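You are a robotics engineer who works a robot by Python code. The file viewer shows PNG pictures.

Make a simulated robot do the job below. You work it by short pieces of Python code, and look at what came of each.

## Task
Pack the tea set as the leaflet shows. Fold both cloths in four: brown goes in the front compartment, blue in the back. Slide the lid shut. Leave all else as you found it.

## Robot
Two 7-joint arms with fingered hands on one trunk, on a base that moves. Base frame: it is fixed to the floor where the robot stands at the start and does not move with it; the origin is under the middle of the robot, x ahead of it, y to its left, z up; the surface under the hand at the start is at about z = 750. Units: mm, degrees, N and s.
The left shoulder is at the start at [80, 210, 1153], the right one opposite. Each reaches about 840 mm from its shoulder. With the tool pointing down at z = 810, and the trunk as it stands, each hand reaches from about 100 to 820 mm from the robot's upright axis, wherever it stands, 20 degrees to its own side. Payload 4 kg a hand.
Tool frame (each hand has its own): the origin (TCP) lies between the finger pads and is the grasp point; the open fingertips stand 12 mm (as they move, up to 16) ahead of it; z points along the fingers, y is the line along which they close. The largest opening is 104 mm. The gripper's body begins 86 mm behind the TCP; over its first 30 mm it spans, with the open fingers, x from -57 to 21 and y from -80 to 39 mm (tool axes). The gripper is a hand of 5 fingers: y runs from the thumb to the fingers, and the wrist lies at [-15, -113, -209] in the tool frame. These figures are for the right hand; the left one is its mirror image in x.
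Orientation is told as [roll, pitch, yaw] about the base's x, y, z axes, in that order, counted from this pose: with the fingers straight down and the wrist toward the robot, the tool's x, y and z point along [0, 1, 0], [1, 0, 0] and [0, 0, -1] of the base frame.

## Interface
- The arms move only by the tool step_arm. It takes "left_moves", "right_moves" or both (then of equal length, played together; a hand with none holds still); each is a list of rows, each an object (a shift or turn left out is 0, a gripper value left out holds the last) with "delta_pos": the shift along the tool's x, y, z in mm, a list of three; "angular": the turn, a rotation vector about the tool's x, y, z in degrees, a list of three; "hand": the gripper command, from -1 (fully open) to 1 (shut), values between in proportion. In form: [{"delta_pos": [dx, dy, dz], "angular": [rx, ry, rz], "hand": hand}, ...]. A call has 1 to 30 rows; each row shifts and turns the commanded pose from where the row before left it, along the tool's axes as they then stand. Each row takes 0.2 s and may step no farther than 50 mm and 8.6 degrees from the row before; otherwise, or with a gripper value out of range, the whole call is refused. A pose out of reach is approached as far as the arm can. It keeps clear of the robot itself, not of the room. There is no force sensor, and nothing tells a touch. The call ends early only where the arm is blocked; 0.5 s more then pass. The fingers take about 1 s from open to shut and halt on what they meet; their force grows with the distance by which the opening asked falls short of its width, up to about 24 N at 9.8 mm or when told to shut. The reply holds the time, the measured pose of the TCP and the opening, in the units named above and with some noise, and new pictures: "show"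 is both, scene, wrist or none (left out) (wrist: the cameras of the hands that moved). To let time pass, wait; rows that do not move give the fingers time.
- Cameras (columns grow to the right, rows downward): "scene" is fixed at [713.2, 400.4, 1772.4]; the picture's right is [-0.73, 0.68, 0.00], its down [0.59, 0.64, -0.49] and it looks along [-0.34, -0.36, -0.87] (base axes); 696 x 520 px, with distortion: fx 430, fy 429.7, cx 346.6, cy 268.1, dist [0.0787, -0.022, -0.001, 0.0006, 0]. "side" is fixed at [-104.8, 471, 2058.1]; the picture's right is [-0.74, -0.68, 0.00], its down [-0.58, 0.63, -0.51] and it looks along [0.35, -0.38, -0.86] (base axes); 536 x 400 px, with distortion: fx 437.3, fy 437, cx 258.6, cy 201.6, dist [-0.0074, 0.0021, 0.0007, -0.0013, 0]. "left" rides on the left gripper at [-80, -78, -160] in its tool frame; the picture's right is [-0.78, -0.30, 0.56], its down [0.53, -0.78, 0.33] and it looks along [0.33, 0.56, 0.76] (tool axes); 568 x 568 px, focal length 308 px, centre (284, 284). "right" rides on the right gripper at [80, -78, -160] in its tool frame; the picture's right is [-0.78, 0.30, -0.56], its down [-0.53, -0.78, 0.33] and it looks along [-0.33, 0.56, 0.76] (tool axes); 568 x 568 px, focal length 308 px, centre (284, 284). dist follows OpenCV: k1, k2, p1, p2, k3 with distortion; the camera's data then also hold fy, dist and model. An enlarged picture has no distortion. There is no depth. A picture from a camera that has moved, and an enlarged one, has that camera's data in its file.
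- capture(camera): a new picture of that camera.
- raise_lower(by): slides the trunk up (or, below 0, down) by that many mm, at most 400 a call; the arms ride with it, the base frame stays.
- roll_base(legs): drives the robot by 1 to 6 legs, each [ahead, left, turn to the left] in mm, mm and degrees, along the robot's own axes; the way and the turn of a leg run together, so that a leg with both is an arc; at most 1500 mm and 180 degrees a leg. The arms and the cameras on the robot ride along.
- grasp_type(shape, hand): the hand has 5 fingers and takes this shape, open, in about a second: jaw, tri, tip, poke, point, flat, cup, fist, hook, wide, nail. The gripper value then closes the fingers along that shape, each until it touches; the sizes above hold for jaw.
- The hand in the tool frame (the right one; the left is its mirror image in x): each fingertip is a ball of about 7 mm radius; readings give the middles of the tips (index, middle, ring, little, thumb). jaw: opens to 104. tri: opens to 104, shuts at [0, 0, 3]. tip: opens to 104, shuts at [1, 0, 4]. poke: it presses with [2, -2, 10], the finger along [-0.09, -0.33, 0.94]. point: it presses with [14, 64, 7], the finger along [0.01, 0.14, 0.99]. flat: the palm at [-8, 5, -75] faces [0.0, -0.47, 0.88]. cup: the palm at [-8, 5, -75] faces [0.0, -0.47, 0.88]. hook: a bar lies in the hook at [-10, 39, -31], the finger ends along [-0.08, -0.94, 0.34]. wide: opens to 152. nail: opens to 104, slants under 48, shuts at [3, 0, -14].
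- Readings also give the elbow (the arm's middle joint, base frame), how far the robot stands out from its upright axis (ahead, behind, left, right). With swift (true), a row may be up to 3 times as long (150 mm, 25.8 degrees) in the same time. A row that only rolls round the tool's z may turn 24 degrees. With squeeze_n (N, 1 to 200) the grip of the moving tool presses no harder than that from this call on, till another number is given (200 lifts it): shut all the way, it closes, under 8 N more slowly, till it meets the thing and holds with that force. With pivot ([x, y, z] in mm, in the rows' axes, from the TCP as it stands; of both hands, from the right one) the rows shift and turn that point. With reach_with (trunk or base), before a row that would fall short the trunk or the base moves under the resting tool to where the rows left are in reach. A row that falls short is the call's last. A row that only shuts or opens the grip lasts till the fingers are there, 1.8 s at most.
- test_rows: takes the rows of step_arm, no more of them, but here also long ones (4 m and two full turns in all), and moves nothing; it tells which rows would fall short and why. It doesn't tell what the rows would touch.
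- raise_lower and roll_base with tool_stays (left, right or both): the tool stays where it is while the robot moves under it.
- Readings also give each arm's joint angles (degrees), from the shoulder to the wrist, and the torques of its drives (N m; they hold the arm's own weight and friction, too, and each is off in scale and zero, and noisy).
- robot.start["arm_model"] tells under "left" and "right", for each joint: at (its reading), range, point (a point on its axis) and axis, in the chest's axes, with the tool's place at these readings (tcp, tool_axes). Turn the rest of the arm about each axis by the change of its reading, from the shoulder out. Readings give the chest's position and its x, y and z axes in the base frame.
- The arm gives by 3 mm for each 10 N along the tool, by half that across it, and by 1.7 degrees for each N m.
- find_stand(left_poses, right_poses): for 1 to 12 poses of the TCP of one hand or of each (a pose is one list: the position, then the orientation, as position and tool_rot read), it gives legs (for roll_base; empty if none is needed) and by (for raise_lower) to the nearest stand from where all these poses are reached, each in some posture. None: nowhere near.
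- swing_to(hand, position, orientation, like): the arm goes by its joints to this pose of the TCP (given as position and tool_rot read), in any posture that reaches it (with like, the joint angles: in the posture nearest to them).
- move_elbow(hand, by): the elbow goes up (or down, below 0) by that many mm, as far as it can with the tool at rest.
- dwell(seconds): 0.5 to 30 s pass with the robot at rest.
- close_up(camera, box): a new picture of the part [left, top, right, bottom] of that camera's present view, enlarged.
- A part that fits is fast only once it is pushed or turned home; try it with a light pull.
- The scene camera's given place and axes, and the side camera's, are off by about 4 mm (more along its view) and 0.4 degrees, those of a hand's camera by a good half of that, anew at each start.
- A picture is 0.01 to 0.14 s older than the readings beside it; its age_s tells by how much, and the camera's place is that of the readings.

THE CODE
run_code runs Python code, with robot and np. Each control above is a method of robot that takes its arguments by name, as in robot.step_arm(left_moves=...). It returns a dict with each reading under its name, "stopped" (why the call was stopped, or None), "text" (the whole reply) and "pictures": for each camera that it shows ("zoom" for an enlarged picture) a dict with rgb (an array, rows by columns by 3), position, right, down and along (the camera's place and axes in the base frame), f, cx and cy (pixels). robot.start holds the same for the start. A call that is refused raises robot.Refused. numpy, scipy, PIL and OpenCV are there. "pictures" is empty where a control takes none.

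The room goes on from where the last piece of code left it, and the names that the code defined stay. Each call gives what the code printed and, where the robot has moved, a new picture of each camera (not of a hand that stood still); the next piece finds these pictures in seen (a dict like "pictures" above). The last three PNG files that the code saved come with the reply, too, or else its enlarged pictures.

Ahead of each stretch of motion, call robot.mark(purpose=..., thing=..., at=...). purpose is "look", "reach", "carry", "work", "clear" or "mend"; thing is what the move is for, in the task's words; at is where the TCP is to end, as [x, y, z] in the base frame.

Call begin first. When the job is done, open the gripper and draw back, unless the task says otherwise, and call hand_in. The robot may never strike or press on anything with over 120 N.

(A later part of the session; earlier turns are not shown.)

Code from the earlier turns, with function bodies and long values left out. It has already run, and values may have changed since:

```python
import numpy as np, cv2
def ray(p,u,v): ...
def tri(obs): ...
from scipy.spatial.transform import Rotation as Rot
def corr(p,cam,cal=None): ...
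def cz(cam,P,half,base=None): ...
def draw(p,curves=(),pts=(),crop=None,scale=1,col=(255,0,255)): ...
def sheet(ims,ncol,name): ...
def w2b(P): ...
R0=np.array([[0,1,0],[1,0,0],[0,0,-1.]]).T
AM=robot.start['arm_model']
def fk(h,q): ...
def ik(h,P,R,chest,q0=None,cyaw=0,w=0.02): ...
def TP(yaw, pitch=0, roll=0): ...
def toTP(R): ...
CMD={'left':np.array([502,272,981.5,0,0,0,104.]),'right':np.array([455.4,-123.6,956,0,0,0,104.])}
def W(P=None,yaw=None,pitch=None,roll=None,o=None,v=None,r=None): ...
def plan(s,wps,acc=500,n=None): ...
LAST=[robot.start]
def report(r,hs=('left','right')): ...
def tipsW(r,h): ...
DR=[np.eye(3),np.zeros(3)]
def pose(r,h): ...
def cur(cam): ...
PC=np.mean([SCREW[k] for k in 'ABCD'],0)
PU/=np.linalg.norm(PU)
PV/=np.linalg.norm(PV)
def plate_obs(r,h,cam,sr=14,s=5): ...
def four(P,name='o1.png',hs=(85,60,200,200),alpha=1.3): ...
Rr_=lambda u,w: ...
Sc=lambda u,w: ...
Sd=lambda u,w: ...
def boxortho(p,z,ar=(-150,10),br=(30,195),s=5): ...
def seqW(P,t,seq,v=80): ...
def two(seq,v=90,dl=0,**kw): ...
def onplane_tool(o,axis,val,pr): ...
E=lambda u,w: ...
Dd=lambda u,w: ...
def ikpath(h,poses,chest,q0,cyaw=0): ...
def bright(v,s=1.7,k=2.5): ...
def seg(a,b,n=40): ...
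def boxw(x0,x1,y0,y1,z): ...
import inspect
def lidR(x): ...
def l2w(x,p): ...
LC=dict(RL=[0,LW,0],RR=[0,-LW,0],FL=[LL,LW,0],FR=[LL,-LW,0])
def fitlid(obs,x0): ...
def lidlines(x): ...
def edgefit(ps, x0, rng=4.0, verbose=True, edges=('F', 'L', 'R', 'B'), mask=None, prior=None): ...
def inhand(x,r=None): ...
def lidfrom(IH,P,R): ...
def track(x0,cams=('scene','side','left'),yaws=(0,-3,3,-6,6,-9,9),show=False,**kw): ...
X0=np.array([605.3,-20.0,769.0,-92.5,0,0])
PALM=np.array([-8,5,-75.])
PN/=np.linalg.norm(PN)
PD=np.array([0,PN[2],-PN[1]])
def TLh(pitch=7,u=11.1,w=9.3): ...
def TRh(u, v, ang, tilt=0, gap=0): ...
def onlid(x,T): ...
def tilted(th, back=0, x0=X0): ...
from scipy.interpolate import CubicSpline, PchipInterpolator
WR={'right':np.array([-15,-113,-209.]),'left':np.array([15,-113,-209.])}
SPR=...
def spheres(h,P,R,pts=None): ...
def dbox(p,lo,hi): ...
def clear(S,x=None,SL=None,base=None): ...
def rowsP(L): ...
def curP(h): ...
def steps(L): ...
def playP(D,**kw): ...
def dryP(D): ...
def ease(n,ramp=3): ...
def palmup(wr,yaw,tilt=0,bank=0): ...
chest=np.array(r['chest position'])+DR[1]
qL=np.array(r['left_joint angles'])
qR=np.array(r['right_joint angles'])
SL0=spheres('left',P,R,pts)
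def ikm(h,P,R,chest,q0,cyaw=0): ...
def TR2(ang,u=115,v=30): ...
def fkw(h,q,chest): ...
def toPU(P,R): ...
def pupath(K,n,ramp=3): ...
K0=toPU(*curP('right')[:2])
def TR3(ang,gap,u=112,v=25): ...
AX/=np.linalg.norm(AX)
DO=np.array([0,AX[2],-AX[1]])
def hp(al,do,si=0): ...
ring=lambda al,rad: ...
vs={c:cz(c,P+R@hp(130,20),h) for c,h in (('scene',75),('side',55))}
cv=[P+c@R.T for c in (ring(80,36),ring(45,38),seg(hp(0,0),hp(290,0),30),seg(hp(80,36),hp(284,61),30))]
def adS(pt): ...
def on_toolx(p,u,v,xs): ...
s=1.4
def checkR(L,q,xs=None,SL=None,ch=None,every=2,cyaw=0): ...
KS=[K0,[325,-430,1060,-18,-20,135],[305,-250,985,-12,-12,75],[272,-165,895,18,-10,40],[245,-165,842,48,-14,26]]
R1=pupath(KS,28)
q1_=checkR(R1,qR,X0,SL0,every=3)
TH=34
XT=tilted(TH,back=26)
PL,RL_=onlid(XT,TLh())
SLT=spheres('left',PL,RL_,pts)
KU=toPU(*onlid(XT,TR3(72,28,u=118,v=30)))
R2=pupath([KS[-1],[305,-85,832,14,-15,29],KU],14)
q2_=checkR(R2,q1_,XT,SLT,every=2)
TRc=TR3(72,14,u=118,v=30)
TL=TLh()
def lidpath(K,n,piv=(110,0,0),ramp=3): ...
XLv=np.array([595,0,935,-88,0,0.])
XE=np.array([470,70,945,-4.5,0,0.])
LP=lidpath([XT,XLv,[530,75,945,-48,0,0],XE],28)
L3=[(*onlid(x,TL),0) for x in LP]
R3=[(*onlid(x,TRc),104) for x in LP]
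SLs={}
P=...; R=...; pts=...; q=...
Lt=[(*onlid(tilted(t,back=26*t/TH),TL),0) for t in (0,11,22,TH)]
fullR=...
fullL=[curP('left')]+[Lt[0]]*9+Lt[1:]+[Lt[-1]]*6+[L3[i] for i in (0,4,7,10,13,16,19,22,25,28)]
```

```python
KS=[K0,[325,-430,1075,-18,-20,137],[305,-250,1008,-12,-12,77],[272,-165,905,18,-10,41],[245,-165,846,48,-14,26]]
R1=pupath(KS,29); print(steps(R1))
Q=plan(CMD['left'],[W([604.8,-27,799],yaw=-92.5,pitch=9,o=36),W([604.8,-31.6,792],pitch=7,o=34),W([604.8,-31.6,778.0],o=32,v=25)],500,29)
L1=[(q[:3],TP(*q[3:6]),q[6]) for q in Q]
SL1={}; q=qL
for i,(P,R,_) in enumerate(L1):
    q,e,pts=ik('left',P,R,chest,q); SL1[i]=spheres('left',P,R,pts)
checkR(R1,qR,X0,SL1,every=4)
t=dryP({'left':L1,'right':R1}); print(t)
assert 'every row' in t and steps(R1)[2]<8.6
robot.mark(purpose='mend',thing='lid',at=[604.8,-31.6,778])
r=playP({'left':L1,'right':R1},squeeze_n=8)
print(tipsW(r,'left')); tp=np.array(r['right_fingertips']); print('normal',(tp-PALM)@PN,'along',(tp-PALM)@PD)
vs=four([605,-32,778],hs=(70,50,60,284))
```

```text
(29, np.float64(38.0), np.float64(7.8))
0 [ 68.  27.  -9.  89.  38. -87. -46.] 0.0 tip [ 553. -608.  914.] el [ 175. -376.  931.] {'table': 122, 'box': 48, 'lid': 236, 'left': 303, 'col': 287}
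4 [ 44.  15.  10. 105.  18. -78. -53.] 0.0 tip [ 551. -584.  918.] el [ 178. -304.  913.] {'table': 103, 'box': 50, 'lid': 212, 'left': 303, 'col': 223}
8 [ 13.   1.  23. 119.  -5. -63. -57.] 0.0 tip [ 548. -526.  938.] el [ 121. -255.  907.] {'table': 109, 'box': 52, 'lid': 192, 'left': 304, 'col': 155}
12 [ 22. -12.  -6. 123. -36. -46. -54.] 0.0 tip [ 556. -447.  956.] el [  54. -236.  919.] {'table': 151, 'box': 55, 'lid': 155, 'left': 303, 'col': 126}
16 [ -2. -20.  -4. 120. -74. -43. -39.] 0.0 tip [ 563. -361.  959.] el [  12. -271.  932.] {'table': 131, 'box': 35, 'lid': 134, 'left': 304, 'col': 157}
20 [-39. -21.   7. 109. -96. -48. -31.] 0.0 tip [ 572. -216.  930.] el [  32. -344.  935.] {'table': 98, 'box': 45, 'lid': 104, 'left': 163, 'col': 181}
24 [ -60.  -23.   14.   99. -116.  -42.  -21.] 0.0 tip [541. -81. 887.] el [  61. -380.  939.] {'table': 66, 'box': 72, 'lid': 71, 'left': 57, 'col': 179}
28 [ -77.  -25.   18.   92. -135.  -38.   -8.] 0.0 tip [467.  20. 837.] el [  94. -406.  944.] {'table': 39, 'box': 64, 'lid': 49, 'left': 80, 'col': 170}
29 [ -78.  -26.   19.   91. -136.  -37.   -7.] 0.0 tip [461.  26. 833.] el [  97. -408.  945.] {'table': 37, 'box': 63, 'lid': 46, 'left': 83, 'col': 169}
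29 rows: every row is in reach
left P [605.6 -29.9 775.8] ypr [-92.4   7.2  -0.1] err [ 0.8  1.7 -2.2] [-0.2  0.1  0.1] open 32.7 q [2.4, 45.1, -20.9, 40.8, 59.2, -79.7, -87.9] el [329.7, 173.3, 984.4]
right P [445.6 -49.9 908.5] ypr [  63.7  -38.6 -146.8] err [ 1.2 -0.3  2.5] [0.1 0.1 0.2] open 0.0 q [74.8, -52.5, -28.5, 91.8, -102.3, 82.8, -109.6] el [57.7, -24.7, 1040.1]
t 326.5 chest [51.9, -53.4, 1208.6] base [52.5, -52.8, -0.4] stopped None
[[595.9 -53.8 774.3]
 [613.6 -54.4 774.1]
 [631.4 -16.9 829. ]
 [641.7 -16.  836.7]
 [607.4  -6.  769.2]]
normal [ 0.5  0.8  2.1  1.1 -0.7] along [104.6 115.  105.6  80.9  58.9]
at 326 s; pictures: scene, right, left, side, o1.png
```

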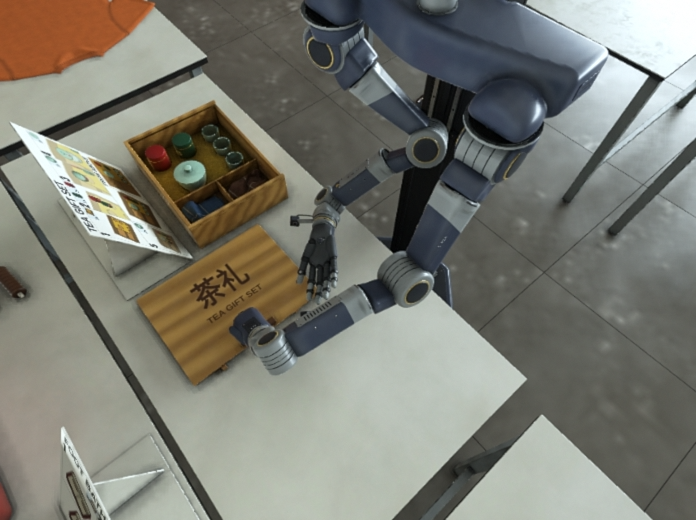

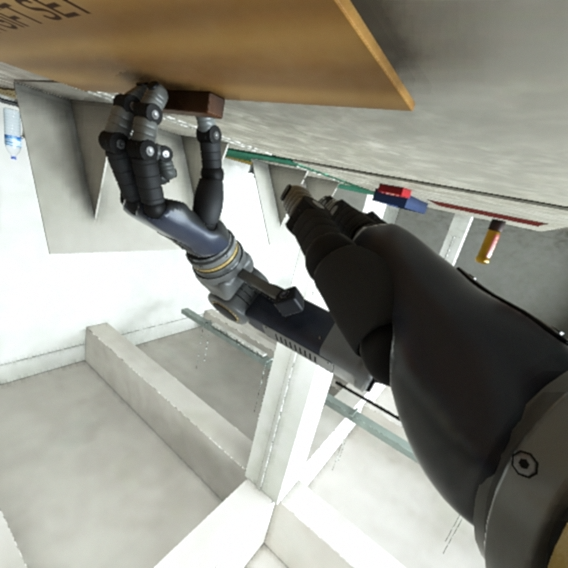

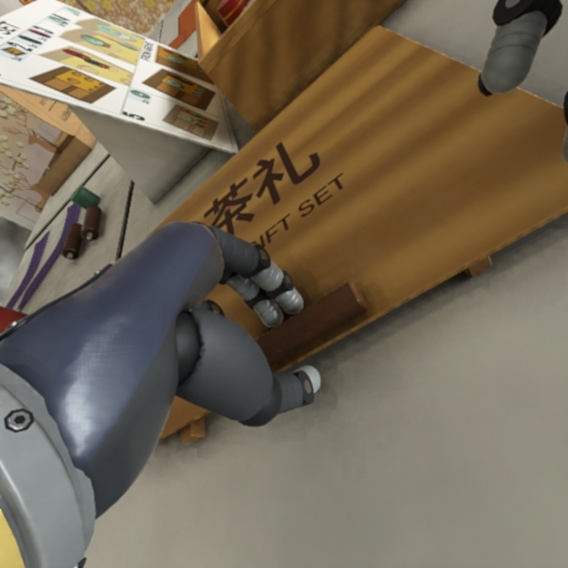

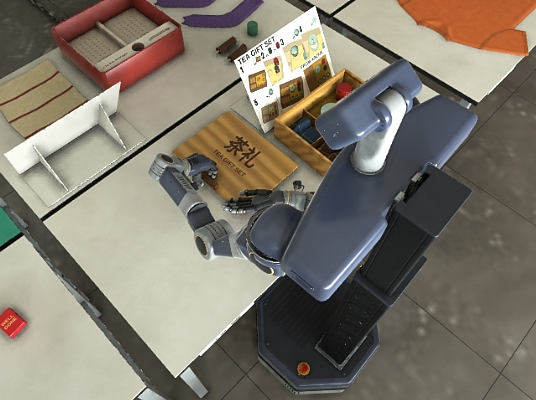

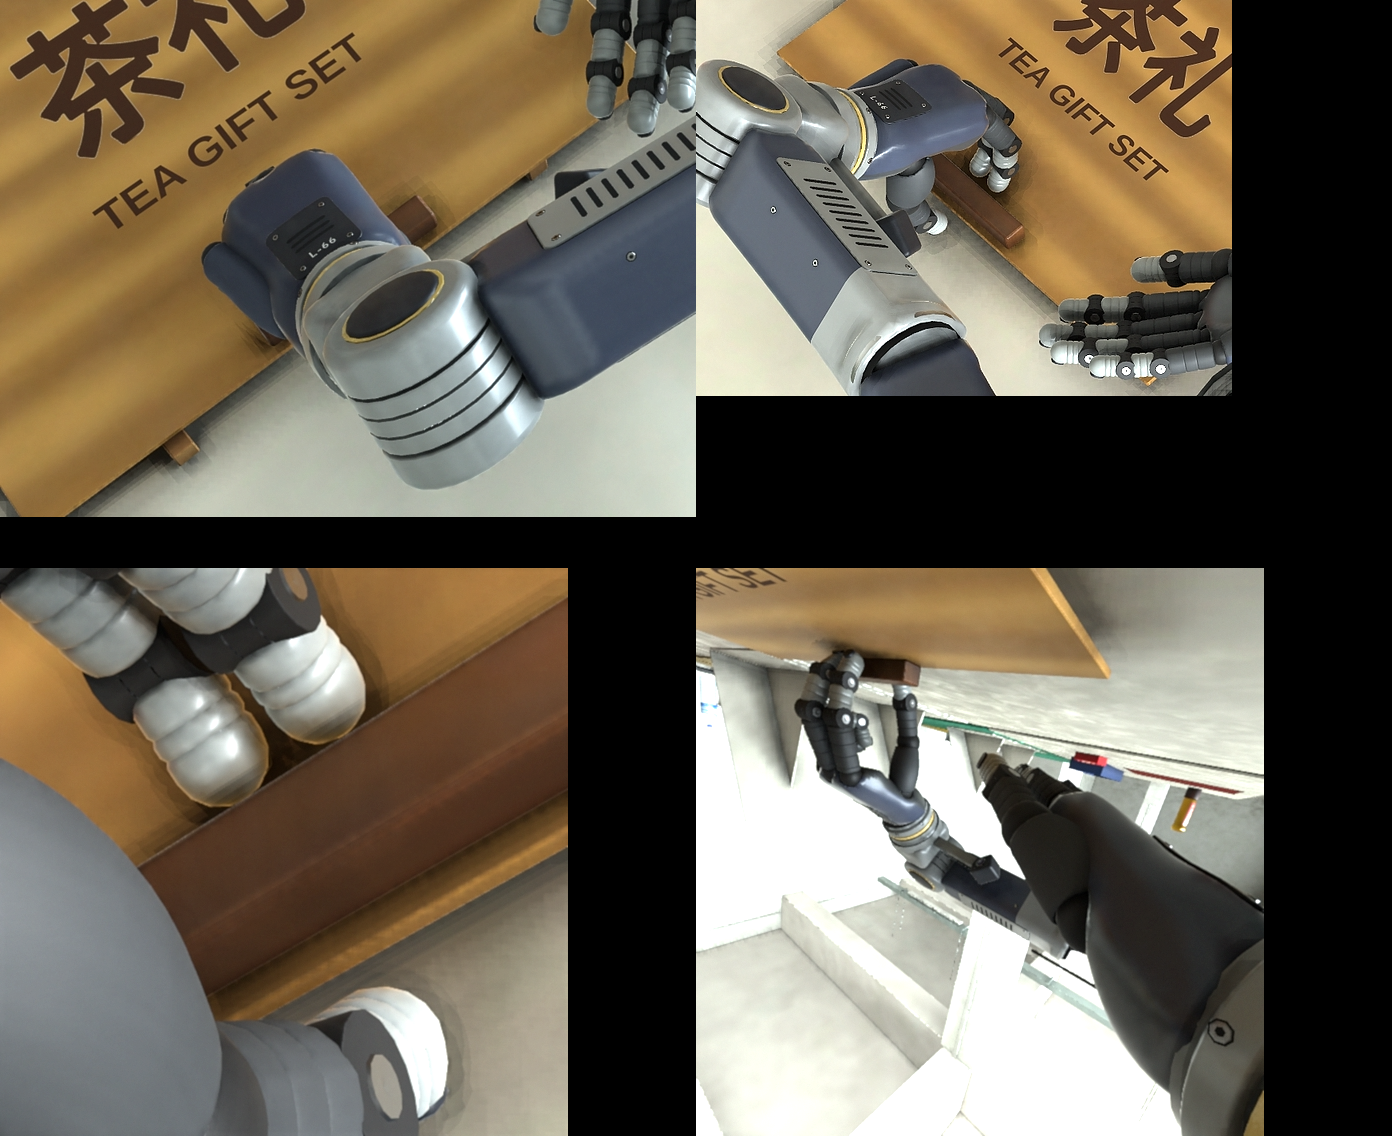

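```python
r=LAST[0]; chest=np.array(r['chest position'])+DR[1]; qL=np.array(r['left_joint angles']); qR=np.array(r['right_joint angles'])
P,R,pts=fkw('left',qL,chest); SL0=spheres('left',P,R,pts)
SPR[7:13]=[(t,8) for t in ([46,54,-49],[32,25,-65],[-56,75,-36],[-32,97,-24],[-11,106,-20],[11,97,-25])]
for wr,yw,tl,bk in (([245,-165,846],48,-14,26),([205,-185,846],35,-12,28),([170,-170,846],22,-12,28),([135,-120,840],5,-12,30)):
    P,R=palmup(wr,yw,tl,bk); qe,e,pts=ikm('right',P,R,chest,[-60,-20,15,90,-130,-40,-10])
    print(wr,yw,qe.round(),round(e,1),pts[3].round())
    for t in np.linspace(0,1,9):
        P,R,pts=fkw('right',qR+(qe-qR)*t,chest)
        print('  ',round(t,2),'tcp',P.round(),'tip',(P+R@[-11,104,-19]).round(),'el',pts[3].round(),clear(spheres('right',P,R,pts),X0,SL0,chest))
```

```text
[245, -165, 846] 48 [ -79.  -25.   19.   91. -136.  -38.   -7.] 0.0 [  97. -407.  946.]
   0.0 tcp [443. -51. 910.] tip [459.  25. 838.] el [  58.  -28. 1040.] {'table': 41, 'box': 105, 'lid': 47, 'left': 88, 'col': -27}
   0.12 tcp [390. -32. 815.] tip [369.  37. 737.] el [  -9.  -73. 1026.] {'table': -24, 'box': 101, 'lid': 49, 'left': 176, 'col': -9}
   0.25 tcp [342. -54. 737.] tip [299.   0. 657.] el [ -55. -134. 1013.] {'table': -38, 'box': 75, 'lid': 121, 'left': 261, 'col': 53}
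   0.38 tcp [ 324. -103.  689.] tip [272. -64. 605.] el [ -76. -205. 1000.] {'table': -36, 'box': 46, 'lid': 146, 'left': 295, 'col': 108}
   0.5 tcp [ 344. -151.  677.] tip [ 296. -124.  586.] el [ -72. -274.  988.] {'table': -37, 'box': 15, 'lid': 132, 'left': 304, 'col': 149}
   0.62 tcp [ 389. -172.  701.] tip [ 357. -149.  603.] el [ -46. -334.  976.] {'table': -28, 'box': -14, 'lid': 87, 'left': 298, 'col': 180}
   0.75 tcp [ 435. -156.  755.] tip [ 424. -126.  654.] el [  -4. -378.  965.] {'table': -37, 'box': 0, 'lid': 31, 'left': 217, 'col': 192}
   0.88 tcp [ 458. -109.  827.] tip [467. -60. 734.] el [  46. -402.  955.] {'table': -24, 'box': 42, 'lid': -8, 'left': 128, 'col': 189}
   1.0 tcp [444. -50. 906.] tip [461.  26. 833.] el [  97. -407.  946.] {'table': 37, 'box': 63, 'lid': 43, 'left': 90, 'col': 169}
[205, -185, 846] 35 [ -69.  -31.    8.   94. -126.  -51.  -16.] 0.0 [  68. -426.  963.]
   0.0 tcp [443. -51. 910.] tip [459.  25. 838.] el [  58.  -28. 1040.] {'table': 41, 'box': 105, 'lid': 47, 'left': 88, 'col': -27}
   0.12 tcp [400. -34. 823.] tip [384.  36. 745.] el [  -7.  -68. 1029.] {'table': -23, 'box': 104, 'lid': 35, 'left': 171, 'col': -14}
   0.25 tcp [358. -52. 751.] tip [322.   6. 670.] el [ -54. -125. 1019.] {'table': -34, 'box': 83, 'lid': 106, 'left': 243, 'col': 42}
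   0.38 tcp [337. -95. 707.] tip [293. -51. 621.] el [ -80. -191. 1008.] {'table': -34, 'box': 60, 'lid': 134, 'left': 291, 'col': 92}
   0.5 tcp [ 345. -143.  696.] tip [ 306. -109.  604.] el [ -83. -259.  998.] {'table': -25, 'box': 39, 'lid': 130, 'left': 304, 'col': 129}
   0.62 tcp [ 376. -173.  719.] tip [ 352. -144.  620.] el [ -66. -321.  989.] {'table': -32, 'box': 18, 'lid': 99, 'left': 291, 'col': 154}
   0.75 tcp [ 411. -176.  770.] tip [ 409. -142.  669.] el [ -31. -373.  980.] {'table': -26, 'box': 3, 'lid': 57, 'left': 223, 'col': 164}
   0.88 tcp [ 431. -155.  838.] tip [ 452. -105.  747.] el [  16. -409.  971.] {'table': -16, 'box': 19, 'lid': -7, 'left': 144, 'col': 161}
   1.0 tcp [ 425. -122.  911.] tip [459. -49. 842.] el [  68. -426.  963.] {'table': 36, 'box': 61, 'lid': 48, 'left': 117, 'col': 148}
[170, -170, 846] 22 [ -61.  -32.   -3.   95. -119.  -64.  -25.] 0.0 [  49. -419.  964.]
   0.0 tcp [443. -51. 910.] tip [459.  25. 838.] el [  58.  -28. 1040.] {'table': 41, 'box': 105, 'lid': 47, 'left': 88, 'col': -27}
   0.12 tcp [410. -36. 829.] tip [398.  33. 749.] el [  -4.  -66. 1029.] {'table': -18, 'box': 104, 'lid': 22, 'left': 166, 'col': -18}
   0.25 tcp [376. -52. 762.] tip [346.   6. 678.] el [ -49. -119. 1019.] {'table': -29, 'box': 86, 'lid': 90, 'left': 235, 'col': 34}
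   0.38 tcp [357. -90. 721.] tip [320. -44. 632.] el [ -76. -181. 1008.] {'table': -41, 'box': 67, 'lid': 116, 'left': 286, 'col': 78}
   0.5 tcp [ 359. -133.  712.] tip [328. -98. 617.] el [ -83. -245.  999.] {'table': -32, 'box': 51, 'lid': 117, 'left': 304, 'col': 109}
   0.62 tcp [ 379. -165.  735.] tip [ 363. -135.  635.] el [ -70. -306.  989.] {'table': -40, 'box': 39, 'lid': 96, 'left': 273, 'col': 128}
   0.75 tcp [ 400. -177.  784.] tip [ 407. -144.  683.] el [ -41. -358.  980.] {'table': -26, 'box': 33, 'lid': 54, 'left': 217, 'col': 132}
   0.88 tcp [ 410. -171.  846.] tip [ 441. -126.  755.] el [   1. -396.  972.] {'table': -7, 'box': 37, 'lid': -7, 'left': 159, 'col': 126}
   1.0 tcp [ 399. -158.  911.] tip [448. -94. 842.] el [  49. -419.  964.] {'table': 36, 'box': 58, 'lid': 48, 'left': 140, 'col': 113}
[135, -120, 840] 5 [ -43.  -28.  -22.   90. -117.  -80.  -32.] 0.0 [  23. -376.  951.]
   0.0 tcp [443. -51. 910.] tip [459.  25. 838.] el [  58.  -28. 1040.] {'table': 41, 'box': 105, 'lid': 47, 'left': 88, 'col': -27}
   0.12 tcp [427. -40. 833.] tip [419.  29. 752.] el [   5.  -63. 1027.] {'table': -15, 'box': 105, 'lid': 9, 'left': 164, 'col': -25}
   0.25 tcp [406. -53. 770.] tip [384.   6. 684.] el [ -35. -108. 1014.] {'table': -27, 'box': 93, 'lid': 61, 'left': 224, 'col': 22}
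   0.38 tcp [392. -83. 732.] tip [365. -36. 641.] el [ -60. -161. 1002.] {'table': -38, 'box': 79, 'lid': 84, 'left': 260, 'col': 53}
   0.5 tcp [ 390. -120.  725.] tip [368. -82. 628.] el [ -69. -216.  990.] {'table': -39, 'box': 71, 'lid': 91, 'left': 262, 'col': 77}
   0.62 tcp [ 394. -150.  747.] tip [ 389. -118.  646.] el [ -63. -269.  980.] {'table': -40, 'box': 72, 'lid': 82, 'left': 239, 'col': 89}
   0.75 tcp [ 396. -168.  792.] tip [ 414. -136.  692.] el [ -43. -315.  969.] {'table': -27, 'box': 80, 'lid': 40, 'left': 202, 'col': 89}
   0.88 tcp [ 385. -175.  848.] tip [ 429. -138.  759.] el [ -14. -351.  960.] {'table': -4, 'box': 94, 'lid': -8, 'left': 169, 'col': 73}
   1.0 tcp [ 357. -179.  903.] tip [ 423. -131.  835.] el [  23. -376.  951.] {'table': 26, 'box': 113, 'lid': 47, 'left': 174, 'col': 53}
at 326 s; pictures: none, as the robot has not moved
```

```python
def margin(h,q): rg=np.array(AM[h]['range']); m=np.minimum(q-rg[:,0],rg[:,1]-q); m[3]+=10; return round(float(m.min())),int(m.argmin())+1
for dz in (0,80):
 for TH,ang,ut in ((34,72,118),(36,80,108),(38,86,100),(40,92,95)):
    XT=tilted(TH,back=26); P,R=onlid(XT,TR3(ang,10,u=ut,v=25)); ch=chest+[0,0,dz]
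    q,e,pts=ikm('right',P,R,ch,qR); PL,RL_=onlid(XT,TL); ql,el,pl=ikm('left',PL,RL_,ch,qL)
    print(dz,TH,ang,q.round(),round(e,1),margin('right',q),'el',pts[3].round(),'wr',pts[5].round(),clear(spheres('right',P,R,pts),XT,spheres('left',PL,RL_,pl)),ql.round())
print()
for ang,ut in ((80,108),(86,100)):
  for x in ([600,-20,930,-85,-20,0],[590,0,925,-75,-8,0],[570,10,925,-60,0,0],[530,30,930,-35,0,0],[480,50,930,-4.5,0,0],[480,50,845,-4.5,0,0],[450,0,845,-4.5,0,0]):
    x=np.array(x,float); P,R=onlid(x,TR3(ang,10,u=ut,v=25)); q,e,pts=ikm('right',P,R,chest,qR)
    print(ang,x,q.round(),round(e,1),margin('right',q),'el',pts[3].round(),'wr',pts[5].round(),clear(spheres('right',P,R,pts),x))
```

```text
0 34 72 [  99.  -59.  -51.   60.  -38.   65. -172.] 0.0 (0, 7) el [ 159.   -4. 1063.] wr [370. -14. 850.] {'table': 33, 'box': 173, 'lid': -10, 'left': 27} [ -1.  75. -67.  48.  71. -89. -47.]
0 36 80 [  90.  -48.  -61.   64.  -23.   58. -170.] 0.0 (2, 7) el [ 114.  -35. 1017.] wr [359. -38. 843.] {'table': 25, 'box': 165, 'lid': -10, 'left': 21} [ -2.  81. -77.  46.  80. -87. -46.]
0 38 86 [  87.  -45.  -62.   66.  -23.   57. -162.] 0.0 (10, 7) el [ 102.  -49. 1002.] wr [354. -57. 838.] {'table': 20, 'box': 151, 'lid': -10, 'left': 18} [ -4.  84. -82.  44.  84. -87. -45.]
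0 40 92 [  84.  -40.  -64.   68.  -23.   57. -155.] 0.0 (17, 7) el [ 94. -68. 985.] wr [352. -78. 830.] {'table': 12, 'box': 136, 'lid': -10, 'left': 18} [ -7.  85. -83.  41.  84. -88. -45.]
80 34 72 [ 107.  -47.  -53.   40.  -36.   74. -172.] 6.5 (0, 1) el [ 183.  -42. 1094.] wr [364. -18. 855.] {'table': 33, 'box': 173, 'lid': -10, 'left': 27} [ -3.  66. -64.  43.  63. -83. -52.]
80 36 80 [ 101.  -38.  -70.   40.  -18.   71. -171.] 0.0 (1, 7) el [ 151.  -75. 1057.] wr [359. -38. 843.] {'table': 25, 'box': 165, 'lid': -10, 'left': 21} [ -5.  69. -69.  41.  67. -83. -50.]
80 38 86 [  99.  -35.  -72.   43.  -18.   70. -164.] 0.0 (8, 7) el [ 140.  -88. 1047.] wr [354. -57. 838.] {'table': 20, 'box': 151, 'lid': -10, 'left': 18} [ -7.  70. -68.  40.  66. -84. -49.]
80 40 92 [  97.  -31.  -74.   44.  -17.   71. -158.] 0.0 (10, 1) el [ 133. -105. 1035.] wr [352. -78. 830.] {'table': 12, 'box': 136, 'lid': -10, 'left': 18} [-10.  73. -71.  37.  68. -85. -48.]

80 [600. -20. 930. -85. -20.   0.] [  88.  -46.  -61.   67.  -37.   57. -170.] 0.0 (2, 7) el [ 108.  -45. 1006.] wr [358. -65. 840.] {'table': 38, 'box': 137, 'lid': -10}
80 [590.   0. 925. -75.  -8.   0.] [  86.  -39.  -64.   72.  -47.   54. -165.] 0.0 (7, 7) el [ 99. -72. 981.] wr [ 364. -104.  842.] {'table': 40, 'box': 110, 'lid': -10}
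80 [570.  10. 925. -60.   0.   0.] [  83.  -25.  -73.   75.  -52.   51. -152.] 0.0 (20, 7) el [  98. -137.  939.] wr [ 384. -159.  848.] {'table': 47, 'box': 83, 'lid': -10}
80 [530.  30. 930. -35.   0.   0.] [ 107.  -23.  -90.   70.  -76.   68. -124.] 0.4 (0, 1) el [ 147. -149.  932.] wr [ 432. -201.  854.] {'table': 52, 'box': 83, 'lid': -10}
80 [480.   50.  930.   -4.5   0.    0. ] [ 107.  -27.  -90.   71.  -92.   81. -106.] 49.9 (0, 1) el [ 153. -130.  941.] wr [ 441. -182.  873.] {'table': 52, 'box': 92, 'lid': -10}
80 [480.   50.  845.   -4.5   0.    0. ] [ 107.  -22.  -90.   61.  -88.   79. -116.] 67.1 (0, 1) el [ 146. -151.  931.] wr [ 420. -184.  812.] {'table': -32, 'box': 92, 'lid': -10}
80 [450.    0.  845.   -4.5   0.    0. ] [ 107.  -15.  -90.   62.  -82.   85. -115.] 53.9 (0, 1) el [ 136. -185.  919.] wr [ 408. -235.  801.] {'table': -32, 'box': 40, 'lid': -10}
86 [600. -20. 930. -85. -20.   0.] [  86.  -41.  -62.   69.  -38.   56. -164.] 0.0 (8, 7) el [100. -62. 989.] wr [355. -85. 833.] {'table': 31, 'box': 123, 'lid': -10}
86 [590.   0. 925. -75.  -8.   0.] [  83.  -34.  -65.   73.  -48.   53. -159.] 0.0 (13, 7) el [ 93. -95. 964.] wr [ 365. -125.  839.] {'table': 37, 'box': 97, 'lid': -10}
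86 [570.  10. 925. -60.   0.   0.] [  83.  -18.  -77.   75.  -50.   50. -147.] 0.0 (24, 1) el [ 100. -170.  925.] wr [ 391. -179.  848.] {'table': 47, 'box': 73, 'lid': -10}
86 [530.  30. 930. -35.   0.   0.] [ 107.  -22.  -90.   71.  -79.   70. -119.] 11.4 (0, 1) el [ 146. -153.  930.] wr [ 432. -211.  860.] {'table': 52, 'box': 69, 'lid': -10}
86 [480.   50.  930.   -4.5   0.    0. ] [ 107.  -27.  -90.   72.  -93.   83. -102.] 62.9 (0, 1) el [ 152. -132.  940.] wr [ 441. -185.  875.] {'table': 52, 'box': 88, 'lid': -10}
86 [480.   50.  845.   -4.5   0.    0. ] [ 107.  -22.  -90.   62.  -90.   81. -112.] 79.4 (0, 1) el [ 146. -153.  930.] wr [ 421. -189.  816.] {'table': -32, 'box': 88, 'lid': -10}
86 [450.    0.  845.   -4.5   0.    0. ] [  12.   30.  -46.   25.  -31.   92. -133.] 0.0 (23, 6) el [ 265. -309.  943.] wr [ 504. -254.  768.] {'table': -32, 'box': -5, 'lid': -10}
at 326 s; pictures: none, as the robot has not moved
```

```python
from scipy.optimize import minimize
Ppre,Rpre=palmup([240,-170,846],44,-14,27); qA,e,pts=ikm('right',Ppre,Rpre,chest,[-60,-20,15,90,-130,-40,-10]); print(qA,e,pts[3],Ppre+Rpre@[-11,104,-19])
def segs(qs,n=8,pr=False):
    cost=0; worst=1e9
    for a,b in zip(qs[:-1],qs[1:]):
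        Pa=fkw('right',a,chest)[0]; Pb=fkw('right',b,chest)[0]; prev=Pa
        for t in np.linspace(0,1,n+1)[1:]:
            P,R,pts=fkw('right',a+(b-a)*t,chest); S=spheres('right',P,R,pts)
            C_=np.array([c for c,_ in S]); r_=np.array([x for _,x in S])
            low=(C_[:,2]-r_-772)[C_[:,0]>130].min()
            bx=min(dbox(np.array([*w2b(c)[:2],c[2]]),[-148,-191,751],[148,191,853])-x for c,x in S)
            lf=(np.linalg.norm(C_[:,None]-SLc[None],axis=2)-r_[:,None]-SLr[None]).min()
            cost+=np.linalg.norm(P-prev)*0.1+max(0,20-low)**2*0.2+max(0,55-bx)**2*0.2+max(0,70-lf)**2*0.2+max(0,min(Pa[2],Pb[2])-20-P[2])**2; prev=P
            if pr: print(round(t,2),P.round(),(P+R@[-11,104,-19]).round(),pts[3].round(),round(low),round(bx),round(lf))
        cost+=0.1*np.abs(b-a).max()+0.05*np.linalg.norm(b-a)
    return cost
SLc=np.array([c for c,_ in SL0]); SLr=np.array([x for _,x in SL0])
best=None
for q0 in ([0,-15,0,115,-119,20,-58],[20,-20,-20,120,-110,-10,-40]):
    s=minimize(lambda q:segs([qR,q,qA],6),np.array(q0,float),method='Powell',options=dict(maxfev=900,xtol=0.5,ftol=1e-3))
    print(s.fun,s.x)
    if best is None or s.fun<best.fun: best=s
qM=best.x; segs([qR,qM,qA],8,True)
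```

```text
[ -75.4  -26.4   16.6   91.5 -132.4  -39.8   -9.7] 0.004754245750317836 [  88.8 -409.4  948.3] [469.    4.9 832.8]
200.8567802961582 [ -90.    12.2  -59.7  100.6  -28.   -85.8 -175.5]
71.77223970840957 [  18.1  -40.5  -34.1  122.1 -107.     6.9 -180.6]
0.12 [440. -49. 902.] [462.   5. 814.] [  30.  -43. 1033.] 31 90 112
0.25 [439. -50. 900.] [468. -20. 802.] [   6.  -62. 1027.] 20 84 106
0.38 [439. -51. 903.] [478. -46. 804.] [ -15.  -83. 1021.] 21 98 99
0.5 [441. -53. 912.] [490. -72. 819.] [ -33. -106. 1014.] 32 108 92
0.62 [443. -56. 927.] [502. -95. 847.] [ -48. -131. 1008.] 49 118 94
0.75 [445. -58. 947.] [ 511. -113.  886.] [ -58. -158. 1002.] 78 132 98
0.88 [445. -60. 973.] [ 517. -128.  932.] [ -65. -185.  996.] 116 148 117
1.0 [ 444.  -63. 1003.] [ 516. -139.  984.] [ -68. -212.  991.] 161 167 146
0.12 [433. -61. 967.] [ 501. -129.  923.] [ -69. -252.  985.] 108 154 126
0.25 [426. -65. 939.] [ 487. -123.  874.] [ -62. -291.  980.] 67 141 122
0.38 [424. -74. 918.] [ 478. -118.  838.] [ -47. -325.  974.] 40 129 122
0.5 [427. -82. 906.] [ 474. -109.  815.] [ -26. -355.  969.] 26 110 117
0.62 [432. -88. 900.] [475. -92. 803.] [  -0. -379.  964.] 19 79 110
0.75 [439. -89. 899.] [477. -67. 803.] [  28. -396.  958.] 20 62 103
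0.88 [445. -83. 901.] [476. -34. 813.] [  59. -406.  953.] 30 69 101
1.0 [448. -70. 905.] [469.   5. 833.] [  89. -409.  948.] 15 67 92
at 326 s; pictures: none, as the robot has not moved
```

```python
rgR=np.array(AM['right']['range'])
def rotlen(qs,n=6):
    L=0
    for a,b in zip(qs[:-1],qs[1:]):
        Rs=[fk('right',a+(b-a)*t)[1] for t in np.linspace(0,1,n+1)]
        L+=sum(Rot.from_matrix(x.T@y).magnitude() for x,y in zip(Rs[:-1],Rs[1:]))*57.3
    return L
def cst(q): return segs([qR,q,qA],6)+0.35*rotlen([qR,q,qA])+(np.maximum(0,12-np.minimum(q-rgR[:,0],rgR[:,1]-q))**2).sum()
res=[]
for q0 in ([10,-35,-20,118,-110,15,-70],[-10,-30,-20,120,-115,0,-50]):
    s=minimize(cst,np.array(q0,float),method='Nelder-Mead',options=dict(maxfev=1100,initial_simplex=np.vstack([q0,np.array(q0)+12*np.eye(7)])))
    print(s.fun,s.x,rotlen([qR,s.x,qA])); res.append(s)
qM=min(res,key=lambda s:s.fun).x; segs([qR,qM,qA],8,True)
P,R,pts=fkw('right',qM,chest); print(toPU(P,R))
```

```text
79.5297668030579 [-12.4 -34.5 -31.5 118.9 -78.2 -13.5 -88.9] 56.24476431168795
80.00319781460674 [-16.2 -35.6 -27.7 120.6 -74.5 -14.5 -88.8] 58.46133858719482
0.12 [439. -53. 896.] [450.  17. 817.] [  17.  -52. 1030.] 26 97 111
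0.25 [437. -57. 891.] [446.   7. 806.] [ -17.  -84. 1021.] 20 90 123
0.38 [438. -60. 894.] [445.  -1. 806.] [ -43. -121. 1012.] 21 86 125
0.5 [438. -62. 905.] [446.  -5. 815.] [ -60. -160. 1003.] 31 88 120
0.62 [438. -61. 921.] [446.  -5. 831.] [ -69. -202.  994.] 46 95 109
0.75 [434. -58. 939.] [443.   0. 851.] [ -69. -242.  986.] 65 107 97
0.88 [426. -52. 958.] [435.  10. 872.] [ -61. -281.  978.] 85 122 89
1.0 [413. -45. 974.] [420.  21. 891.] [ -45. -315.  971.] 104 138 70
0.12 [412. -53. 943.] [417.   9. 857.] [ -34. -336.  968.] 70 121 95
0.25 [413. -63. 919.] [419.  -3. 831.] [ -21. -355.  965.] 45 105 120
0.38 [418. -73. 903.] [426. -15. 814.] [  -5. -371.  963.] 29 93 134
0.5 [424. -81. 894.] [436. -22. 806.] [  12. -384.  960.] 20 85 136
0.62 [432. -85. 891.] [447. -25. 805.] [  31. -395.  957.] 19 81 132
0.75 [439. -85. 893.] [458. -21. 810.] [  50. -403.  954.] 23 81 121
0.88 [445. -80. 898.] [466. -11. 820.] [  69. -408.  951.] 24 83 108
1.0 [448. -70. 905.] [469.   5. 833.] [  89. -409.  948.] 15 67 92
[ 190.4 -127.9  982.6   41.2  -29.2   33.5]
at 326 s; pictures: none, as the robot has not moved
```

```python
p=corr(cur('scene'),'scene'); p2=corr(cur('side'),'side')
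def colbox(x0,x1,w,zs): return [seg(np.array([55+x,-54+y,zs[0]]),np.array([55+x,-54+y,zs[1]]),30) for x in (x0,x1) for y in (-w,w)]
cb=colbox(-90,-220,60,(300,1000))
sheet([draw(p,cb,scale=1.5),draw(p2,cb,scale=1.8)],2,'o1.png')
```

```text
at 326 s; pictures: none, as the robot has not moved
```

View /workdir/runs/start0/o1.png

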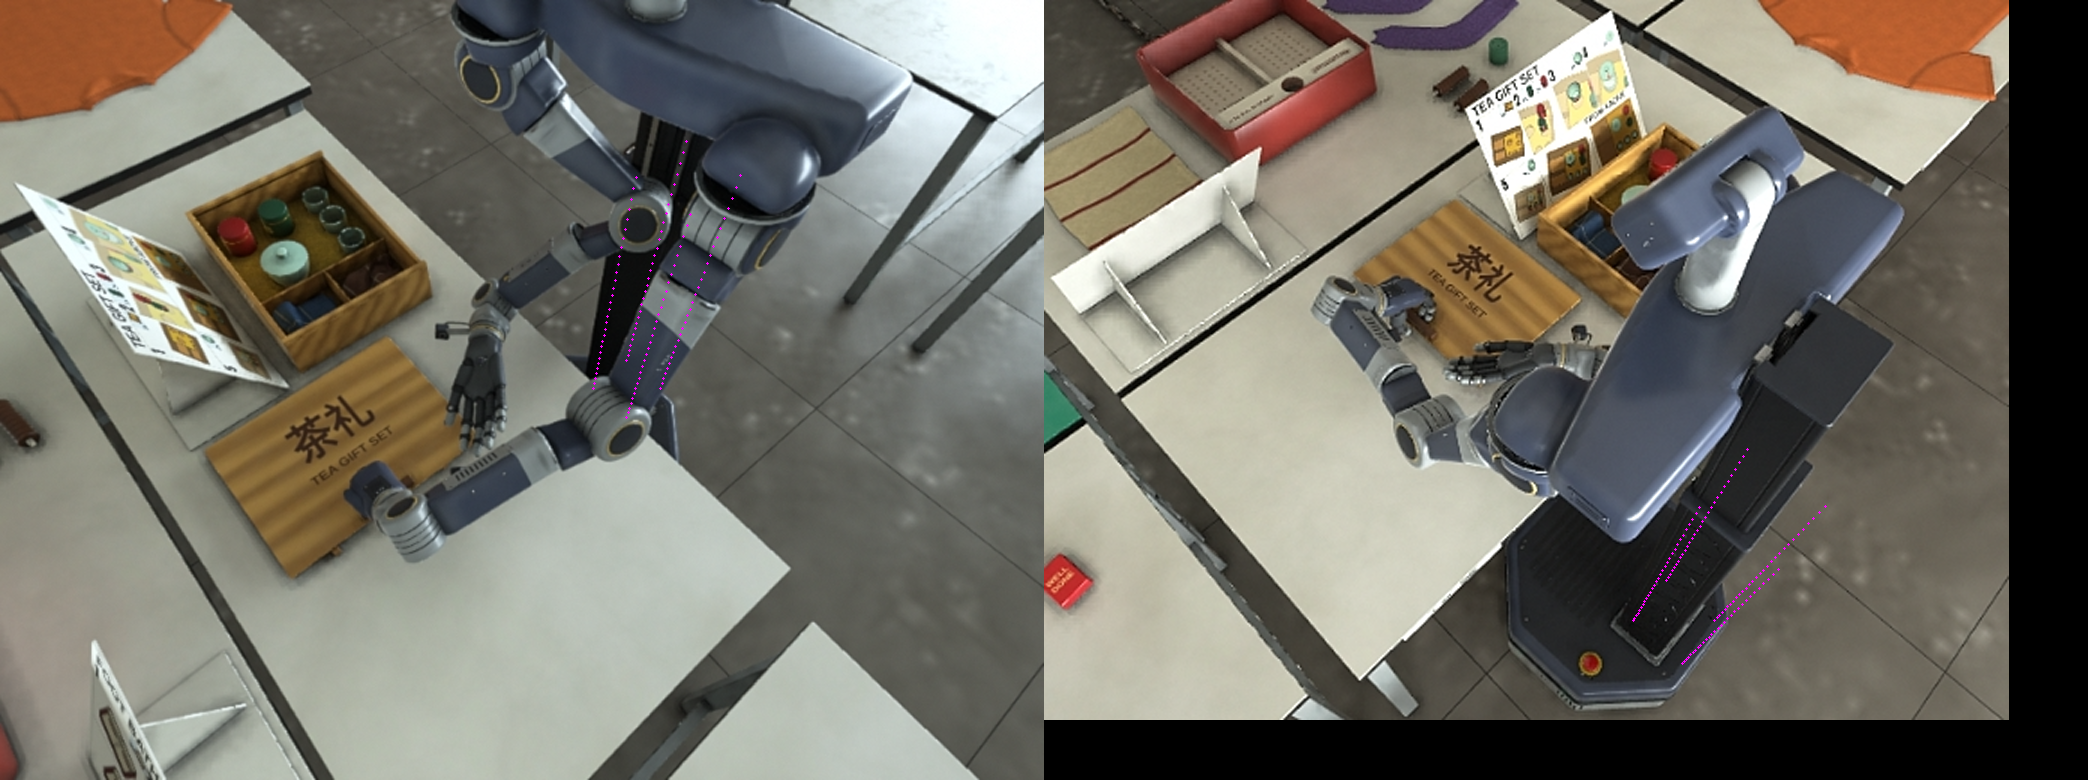

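```python
def colcost(qs,n=8,pr=False):
    c=0
    for a,b in zip(qs[:-1],qs[1:]):
        for t in np.linspace(0,1,n+1)[1:]:
            P,R,pts=fkw('right',a+(b-a)*t,chest)
            d=min(dbox(p_,[-170,-126,0],[-20,18,1300]) for p_ in (pts[3],(pts[3]+pts[1])/2,(pts[3]+pts[5])/2))
            tip=P+R@[-11,104,-19]; lf=tip[0]-600 if tip[1]<-290 else -99
            c+=max(0,78-d)**2*0.3+max(0,lf)**2*0.1
            if pr: print(round(t,2),'col',round(d))
    return c
def cst(q): return segs([qR,q,qA],6)+colcost([qR,q,qA],6)+0.35*rotlen([qR,q,qA])+(np.maximum(0,12-np.minimum(q-rgR[:,0],rgR[:,1]-q))**2).sum()
res=[]
for q0 in ([30,-5,-45,110,-85,-10,-85],[50,0,-70,100,-100,0,-70],[0,-5,-20,115,-90,-10,-70]):
    s=minimize(cst,np.array(q0,float),method='Nelder-Mead',options=dict(maxfev=900,initial_simplex=np.vstack([q0,np.array(q0)+12*np.eye(7)])))
    print(s.fun,s.x,rotlen([qR,s.x,qA])); res.append(s)
qM=min(res,key=lambda s:s.fun).x; segs([qR,qM,qA],8,True); colcost([qR,qM,qA],8,True)
P,R,pts=fkw('right',qM,chest); print(toPU(P,R))
```

```text
106.03875649907641 [  69.8  -21.8  -57.   126.8 -140.3   70.7  -42. ] 72.31486772630613
174.7338401730907 [  68.5  -21.8  -48.6  124.  -107.6   42.5 -140.9] 196.18321142015338
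117.93015842040244 [  68.3  -22.6  -57.9  124.9 -152.5   64.3  -57.3] 102.47040130463375
0.12 [457. -62. 915.] [465.  11. 838.] [  57.  -41. 1023.] 38 80 90
0.25 [470. -74. 922.] [471.  -6. 840.] [  58.  -55. 1007.] 53 63 93
0.38 [483. -86. 931.] [478. -24. 845.] [ 59. -70. 992.] 59 54 91
0.5 [494. -99. 943.] [486. -43. 853.] [ 60. -86. 978.] 68 55 87
0.62 [ 504. -113.  958.] [494. -63. 865.] [  63. -103.  966.] 81 69 87
0.75 [ 512. -126.  977.] [502. -81. 882.] [  66. -120.  954.] 99 93 88
0.88 [ 518. -138. 1000.] [509. -97. 903.] [  70. -138.  943.] 121 122 94
1.0 [ 521. -150. 1027.] [ 515. -112.  928.] [  74. -157.  934.] 146 148 107
0.12 [ 522. -117. 1002.] [514. -70. 907.] [  42. -175.  936.] 124 123 78
0.25 [514. -90. 972.] [505. -36. 881.] [  16. -203.  938.] 96 106 72
0.38 [500. -72. 942.] [491. -14. 853.] [  -1. -239.  940.] 67 98 72
0.5 [484. -62. 915.] [478.  -2. 828.] [  -7. -279.  942.] 42 95 86
0.62 [469. -61. 896.] [467.   2. 810.] [   0. -320.  944.] 24 94 103
0.75 [459. -64. 887.] [463.   1. 803.] [  19. -358.  946.] 16 92 114
0.88 [452. -68. 890.] [465.   1. 811.] [  50. -389.  947.] 23 89 110
1.0 [448. -70. 905.] [469.   5. 833.] [  89. -409.  948.] 15 67 92
0.12 col 77
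0.25 col 78
0.38 col 79
0.5 col 80
0.62 col 83
0.75 col 86
0.88 col 91
1.0 col 99
0.12 col 79
0.25 col 85
0.38 col 115
0.5 col 154
0.62 col 188
0.75 col 203
0.88 col 224
1.0 col 247
[ 318.8 -267.5 1070.    44.   -41.8   18.5]
at 326 s; pictures: none, as the robot has not moved
```

```python
Ppre,Rpre=palmup([190,-160,842],46,-12,27); qA,e,pts=ikm('right',Ppre,Rpre,chest,[-60,-20,15,90,-130,-40,-10]); print(qA,e,pts[3],Ppre+Rpre@[-11,104,-19])
TH=34
print([clear(spheres('right',Ppre,Rpre,pts),tilted(t,back=26*t/TH),SL0)['lid'] for t in range(0,35,4)],clear(spheres('right',Ppre,Rpre,pts),X0,SL0))
s=minimize(cst,qM,method='Nelder-Mead',options=dict(maxfev=1000,initial_simplex=np.vstack([qM,qM+8*np.eye(7)]))); qM=s.x
print(s.fun,qM,rotlen([qR,qM,qA])); segs([qR,qM,qA],8,True); colcost([qR,qM,qA],8,True)
```

```text
[ -73.4  -28.5    5.1   92.5 -131.4  -48.2  -14.2] 0.00375340295690108 [  84.6 -418.7  954.4] [412.9  23.  838.8]
[47, 31, 15, 3, 6, 17, 31, 44, 55] {'table': 33, 'box': 95, 'lid': 47, 'left': 113}
109.4212180741052 [  69.   -21.5  -56.1  123.7 -135.9   79.8  -44.1] 78.6771920413167
0.12 [454. -59. 918.] [462.  15. 841.] [  57.  -41. 1023.] 37 80 88
0.25 [464. -67. 925.] [464.   3. 845.] [  57.  -55. 1007.] 56 63 90
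0.38 [473. -74. 934.] [466.  -9. 850.] [ 58. -71. 992.] 63 59 93
0.5 [481. -82. 944.] [469. -23. 856.] [ 60. -87. 978.] 71 60 96
0.62 [487. -89. 955.] [471. -36. 864.] [  62. -104.  965.] 79 69 97
0.75 [493. -97. 967.] [473. -50. 874.] [  65. -122.  953.] 91 86 100
0.88 [ 496. -105.  982.] [475. -63. 887.] [  69. -140.  943.] 104 108 105
1.0 [ 499. -112.  998.] [477. -74. 902.] [  74. -159.  934.] 120 132 112
0.12 [502. -78. 981.] [481. -31. 888.] [  41. -176.  936.] 104 118 79
0.25 [495. -50. 958.] [475.   4. 869.] [  15. -204.  939.] 83 115 65
0.38 [480. -31. 933.] [462.  28. 846.] [  -3. -239.  941.] 60 119 76
0.5 [460. -22. 910.] [446.  40. 825.] [ -10. -280.  944.] 38 122 95
0.62 [439. -23. 894.] [432.  42. 810.] [  -5. -322.  947.] 22 122 109
0.75 [421. -31. 887.] [422.  36. 805.] [  14. -362.  949.] 17 118 118
0.88 [406. -42. 892.] [417.  29. 814.] [  44. -395.  952.] 23 110 121
1.0 [393. -55. 908.] [413.  23. 839.] [  85. -419.  954.] 13 95 114
0.12 col 77
0.25 col 77
0.38 col 78
0.5 col 80
0.62 col 82
0.75 col 85
0.88 col 90
1.0 col 99
0.12 col 79
0.25 col 85
0.38 col 114
0.5 col 154
0.62 col 171
0.75 col 183
0.88 col 203
1.0 col 227
at 326 s; pictures: none, as the robot has not moved
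```

```python
Ppre,Rpre=palmup([173,-160,844],46,-12,27); qA,e,pts=ikm('right',Ppre,Rpre,chest,qA); print(qA,e,pts[3])
print([clear(spheres('right',Ppre,Rpre,pts),tilted(t,back=26*t/TH),SL0)['lid'] for t in range(0,35,4)]); colcost([qM,qA],8,True); segs([qM,qA],8,True)
def swing(h,P,R,like):
    Pr=DR[0].T@(P-DR[1]); o=Rot.from_matrix(DR[0].T@R@R0.T).as_euler('xyz',degrees=True)
    r=robot.swing_to(hand=h,position=[float(v) for v in Pr],orientation=[float(v) for v in o],like=[float(v) for v in like])
    LAST[0]=r; CMD[h]=np.array([*P,*toTP(R),CMD[h][6]]); report(r,[h]); return r
P,R,pts=fkw('right',qM,chest)
robot.mark(purpose='mend',thing='lid',at=[float(v) for v in Ppre.round()])
r=swing('right',P,R,qM)
```

```text
[ -72.6  -29.7    1.4   93.6 -130.3  -50.5  -16.5] 0.003452303578526609 [  82.2 -423.5  957.8]
[55, 39, 22, 13, 17, 27, 37, 49, 61]
0.12 col 79
0.25 col 84
0.38 col 113
0.5 col 153
0.62 col 165
0.75 col 177
0.88 col 197
1.0 col 222
0.12 [502. -75. 984.] [481. -28. 891.] [  41. -176.  936.] 107 121 76
0.25 [493. -45. 964.] [475.   9. 875.] [  14. -203.  939.] 89 121 60
0.38 [476. -24. 940.] [460.  35. 854.] [  -5. -238.  942.] 68 126 71
0.5 [454. -14. 918.] [441.  49. 834.] [ -13. -279.  945.] 46 130 86
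0.62 [431. -15. 901.] [423.  51. 818.] [  -8. -322.  949.] 30 129 98
0.75 [409. -24. 893.] [410.  44. 812.] [  10. -364.  952.] 24 123 110
0.88 [391. -39. 896.] [401.  33. 819.] [  41. -399.  955.] 26 113 117
1.0 [376. -55. 910.] [396.  23. 841.] [  82. -424.  958.] 15 104 116
right P [ 499.  -112.5  998. ] ypr [  90.2  -66.6 -128.4] err [ 0.3 -0.4 -0.5] [ 0.2  0.1 -0.1] open 0.0 q [82.4, 52.2, -118.4, 124.4, -142.6, 23.0, 26.4] el [136.6, -507.4, 1030.7]
t 331.4 chest [52.2, -54.6, 1206.1] base [52.5, -52.8, -0.4] stopped None
at 331 s; pictures: scene, right, side
```

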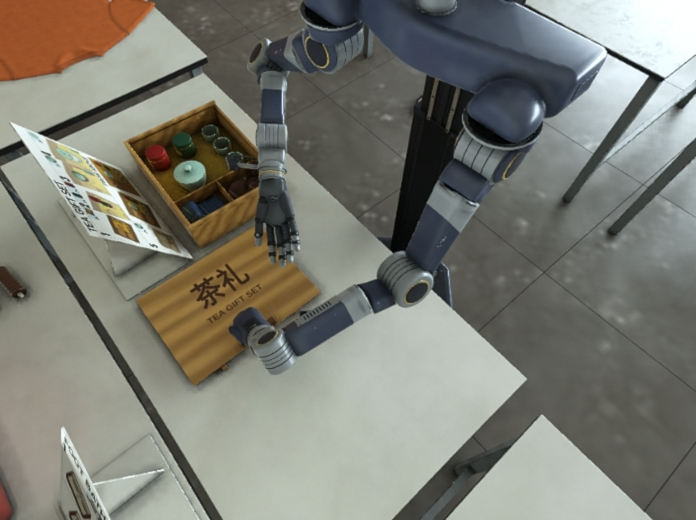

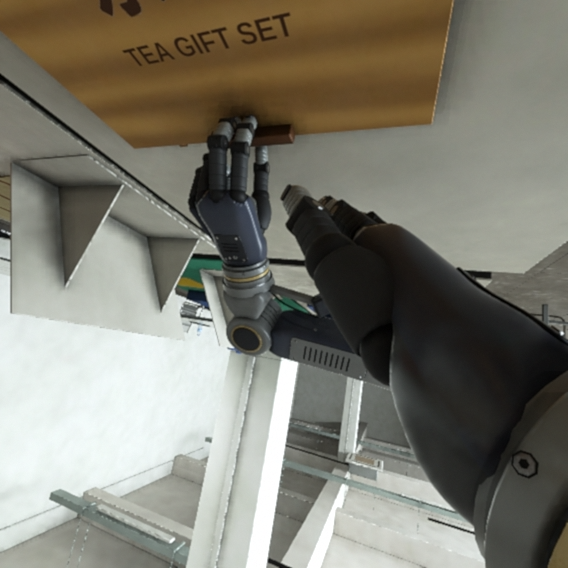

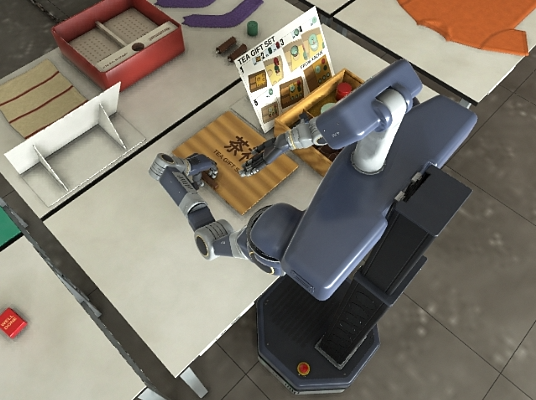

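```python
r=LAST[0]; chest=np.array(r['chest position'])+DR[1]; qR=np.array(r['right_joint angles'])
K0=toPU(*curP('right')[:2]); print(K0)
KP=[250,-118,846,50,-12,27]
R1=pupath([K0,[285,-180,950,44,-22,25],KP],12); print(steps(R1)); q1_=checkR(R1,qR,X0,SL0,every=2)
P,R,_=R1[-1]; print([clear(spheres('right',P,R),tilted(t,back=26*t/TH),SL0)['lid'] for t in range(0,35,4)])
XT=tilted(TH,back=26); KU=toPU(*onlid(XT,TR3(72,24,u=118,v=30)))
R2=pupath([KP,[305,-62,836,15,-14,30],KU],13); print(steps(R2)); q2_=checkR(R2,q1_,XT,SLT,every=2)
TRc=TR3(72,9,u=118,v=30)
LP=lidpath([XT,[590,15,935,-84,-2,0],[530,75,945,-48,0,0],XE],28)
L3=[(*onlid(x,TL),0) for x in LP]; R3=[(*onlid(x,TRc),104) for x in LP]
Lt=[(*onlid(tilted(t,back=26*t/TH),TL),0) for t in (0,11,22,TH)]
ii=(0,3,5,7,9,11,13,15,17,19,21,23,25,28)
fullR=[R1[i] for i in (0,3,5,7,9,12)]+[R1[-1]]*3+[R2[i] for i in (3,5,7,9,11,13)]+[R3[i] for i in ii]
fullL=[curP('left')]+[Lt[0]]*5+Lt[1:]+[Lt[-1]]*6+[L3[i] for i in ii]
print(dryP({'left':fullL,'right':fullR}))
```

```text
[ 326.5 -266.2 1055.5   59.4  -44.    25.4]
(12, np.float64(27.5), np.float64(5.7))
0 [  86.   45. -117.  124. -135.   28.   14.] 0.0 tip [477. -74. 902.] el [ 129. -487. 1002.] {'table': 140, 'box': 129, 'lid': 122, 'left': 111, 'col': 293}
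2 [  90.   39. -121.  123. -144.   26.   17.] 0.0 tip [490. -63. 905.] el [ 114. -462.  979.] {'table': 143, 'box': 116, 'lid': 125, 'left': 97, 'col': 279}
4 [ 106.   28. -138.  119. -164.   16.   24.] 0.0 tip [510. -42. 908.] el [  78. -410.  947.] {'table': 144, 'box': 95, 'lid': 126, 'left': 71, 'col': 239}
6 [ 107.   26. -143.  112. -164.    1.   22.] 19.3 tip [513. -17. 902.] el [  78. -403.  944.] {'table': 136, 'box': 74, 'lid': 118, 'left': 48, 'col': 220}
8 [  51.   45. -138.  104.  -80.  -56.  -38.] 0.0 tip [499.  19. 885.] el [ 261. -447. 1003.] {'table': 107, 'box': 60, 'lid': 94, 'left': 35, 'col': 191}
10 [  43.   38. -139.   93.  -89.  -62.  -30.] 0.0 tip [474.  60. 858.] el [ 268. -409.  979.] {'table': 59, 'box': 34, 'lid': 58, 'left': 55, 'col': 165}
12 [  38.   35. -138.   87.  -93.  -64.  -25.] 0.0 tip [460.  80. 843.] el [ 269. -392.  970.] {'table': 37, 'box': 27, 'lid': 47, 'left': 73, 'col': 154}
[47, 31, 13, 3, -5, 2, 8, 19, 33]
(13, np.float64(24.4), np.float64(6.7))
0 [  38.   35. -138.   87.  -93.  -64.  -25.] 0.0 tip [460.  80. 843.] el [ 269. -392.  970.] {'table': 37, 'box': 27, 'lid': 37, 'left': 135, 'col': 154}
2 [  39.   33. -135.   85.  -91.  -65.  -27.] 0.0 tip [484.  68. 837.] el [ 259. -387.  962.] {'table': 34, 'box': 27, 'lid': 35, 'left': 145, 'col': 159}
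4 [  40.   26. -126.   81.  -89.  -66.  -31.] 0.0 tip [535.  34. 827.] el [ 231. -370.  942.] {'table': 26, 'box': 24, 'lid': 30, 'left': 135, 'col': 172}
6 [  39.   16. -111.   75.  -93.  -65.  -35.] 0.0 tip [579.  -8. 822.] el [ 190. -338.  920.] {'table': 22, 'box': 37, 'lid': 17, 'left': 110, 'col': 181}
8 [   3.    5.  -58.   70. -103.  -64.  -36.] 0.0 tip [610. -52. 822.] el [ 150. -285.  907.] {'table': 20, 'box': 78, 'lid': 13, 'left': 81, 'col': 159}
10 [ -31.   10.  -22.   63. -101.  -75.  -37.] 0.0 tip [629. -96. 830.] el [ 168. -254.  908.] {'table': 20, 'box': 81, 'lid': 10, 'left': 56, 'col': 159}
12 [ -44.   15.   -5.   56. -103.  -82.  -37.] 0.0 tip [ 636. -125.  840.] el [ 177. -226.  912.] {'table': 21, 'box': 92, 'lid': 4, 'left': 41, 'col': 151}
13 [ -45.   16.   -2.   55. -103.  -83.  -37.] 0.0 tip [ 637. -129.  841.] el [ 179. -221.  913.] {'table': 22, 'box': 95, 'lid': 3, 'left': 40, 'col': 150}
28 rows: right hand would fall short: row 2, 3, 4, 5, 6, 7, 8, 9, 10, 11, 12, 13, 14, 15, 16, 17, 18, 19, 20, 21, 23, 24, 25, 26, 27, 28 (row 2: joint 1, 5 at its end (1 is at the shoulder); short by 6.0 mm and 4.0 degrees; the last pose is in reach with the trunk move
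at 331 s; pictures: scene, side
```

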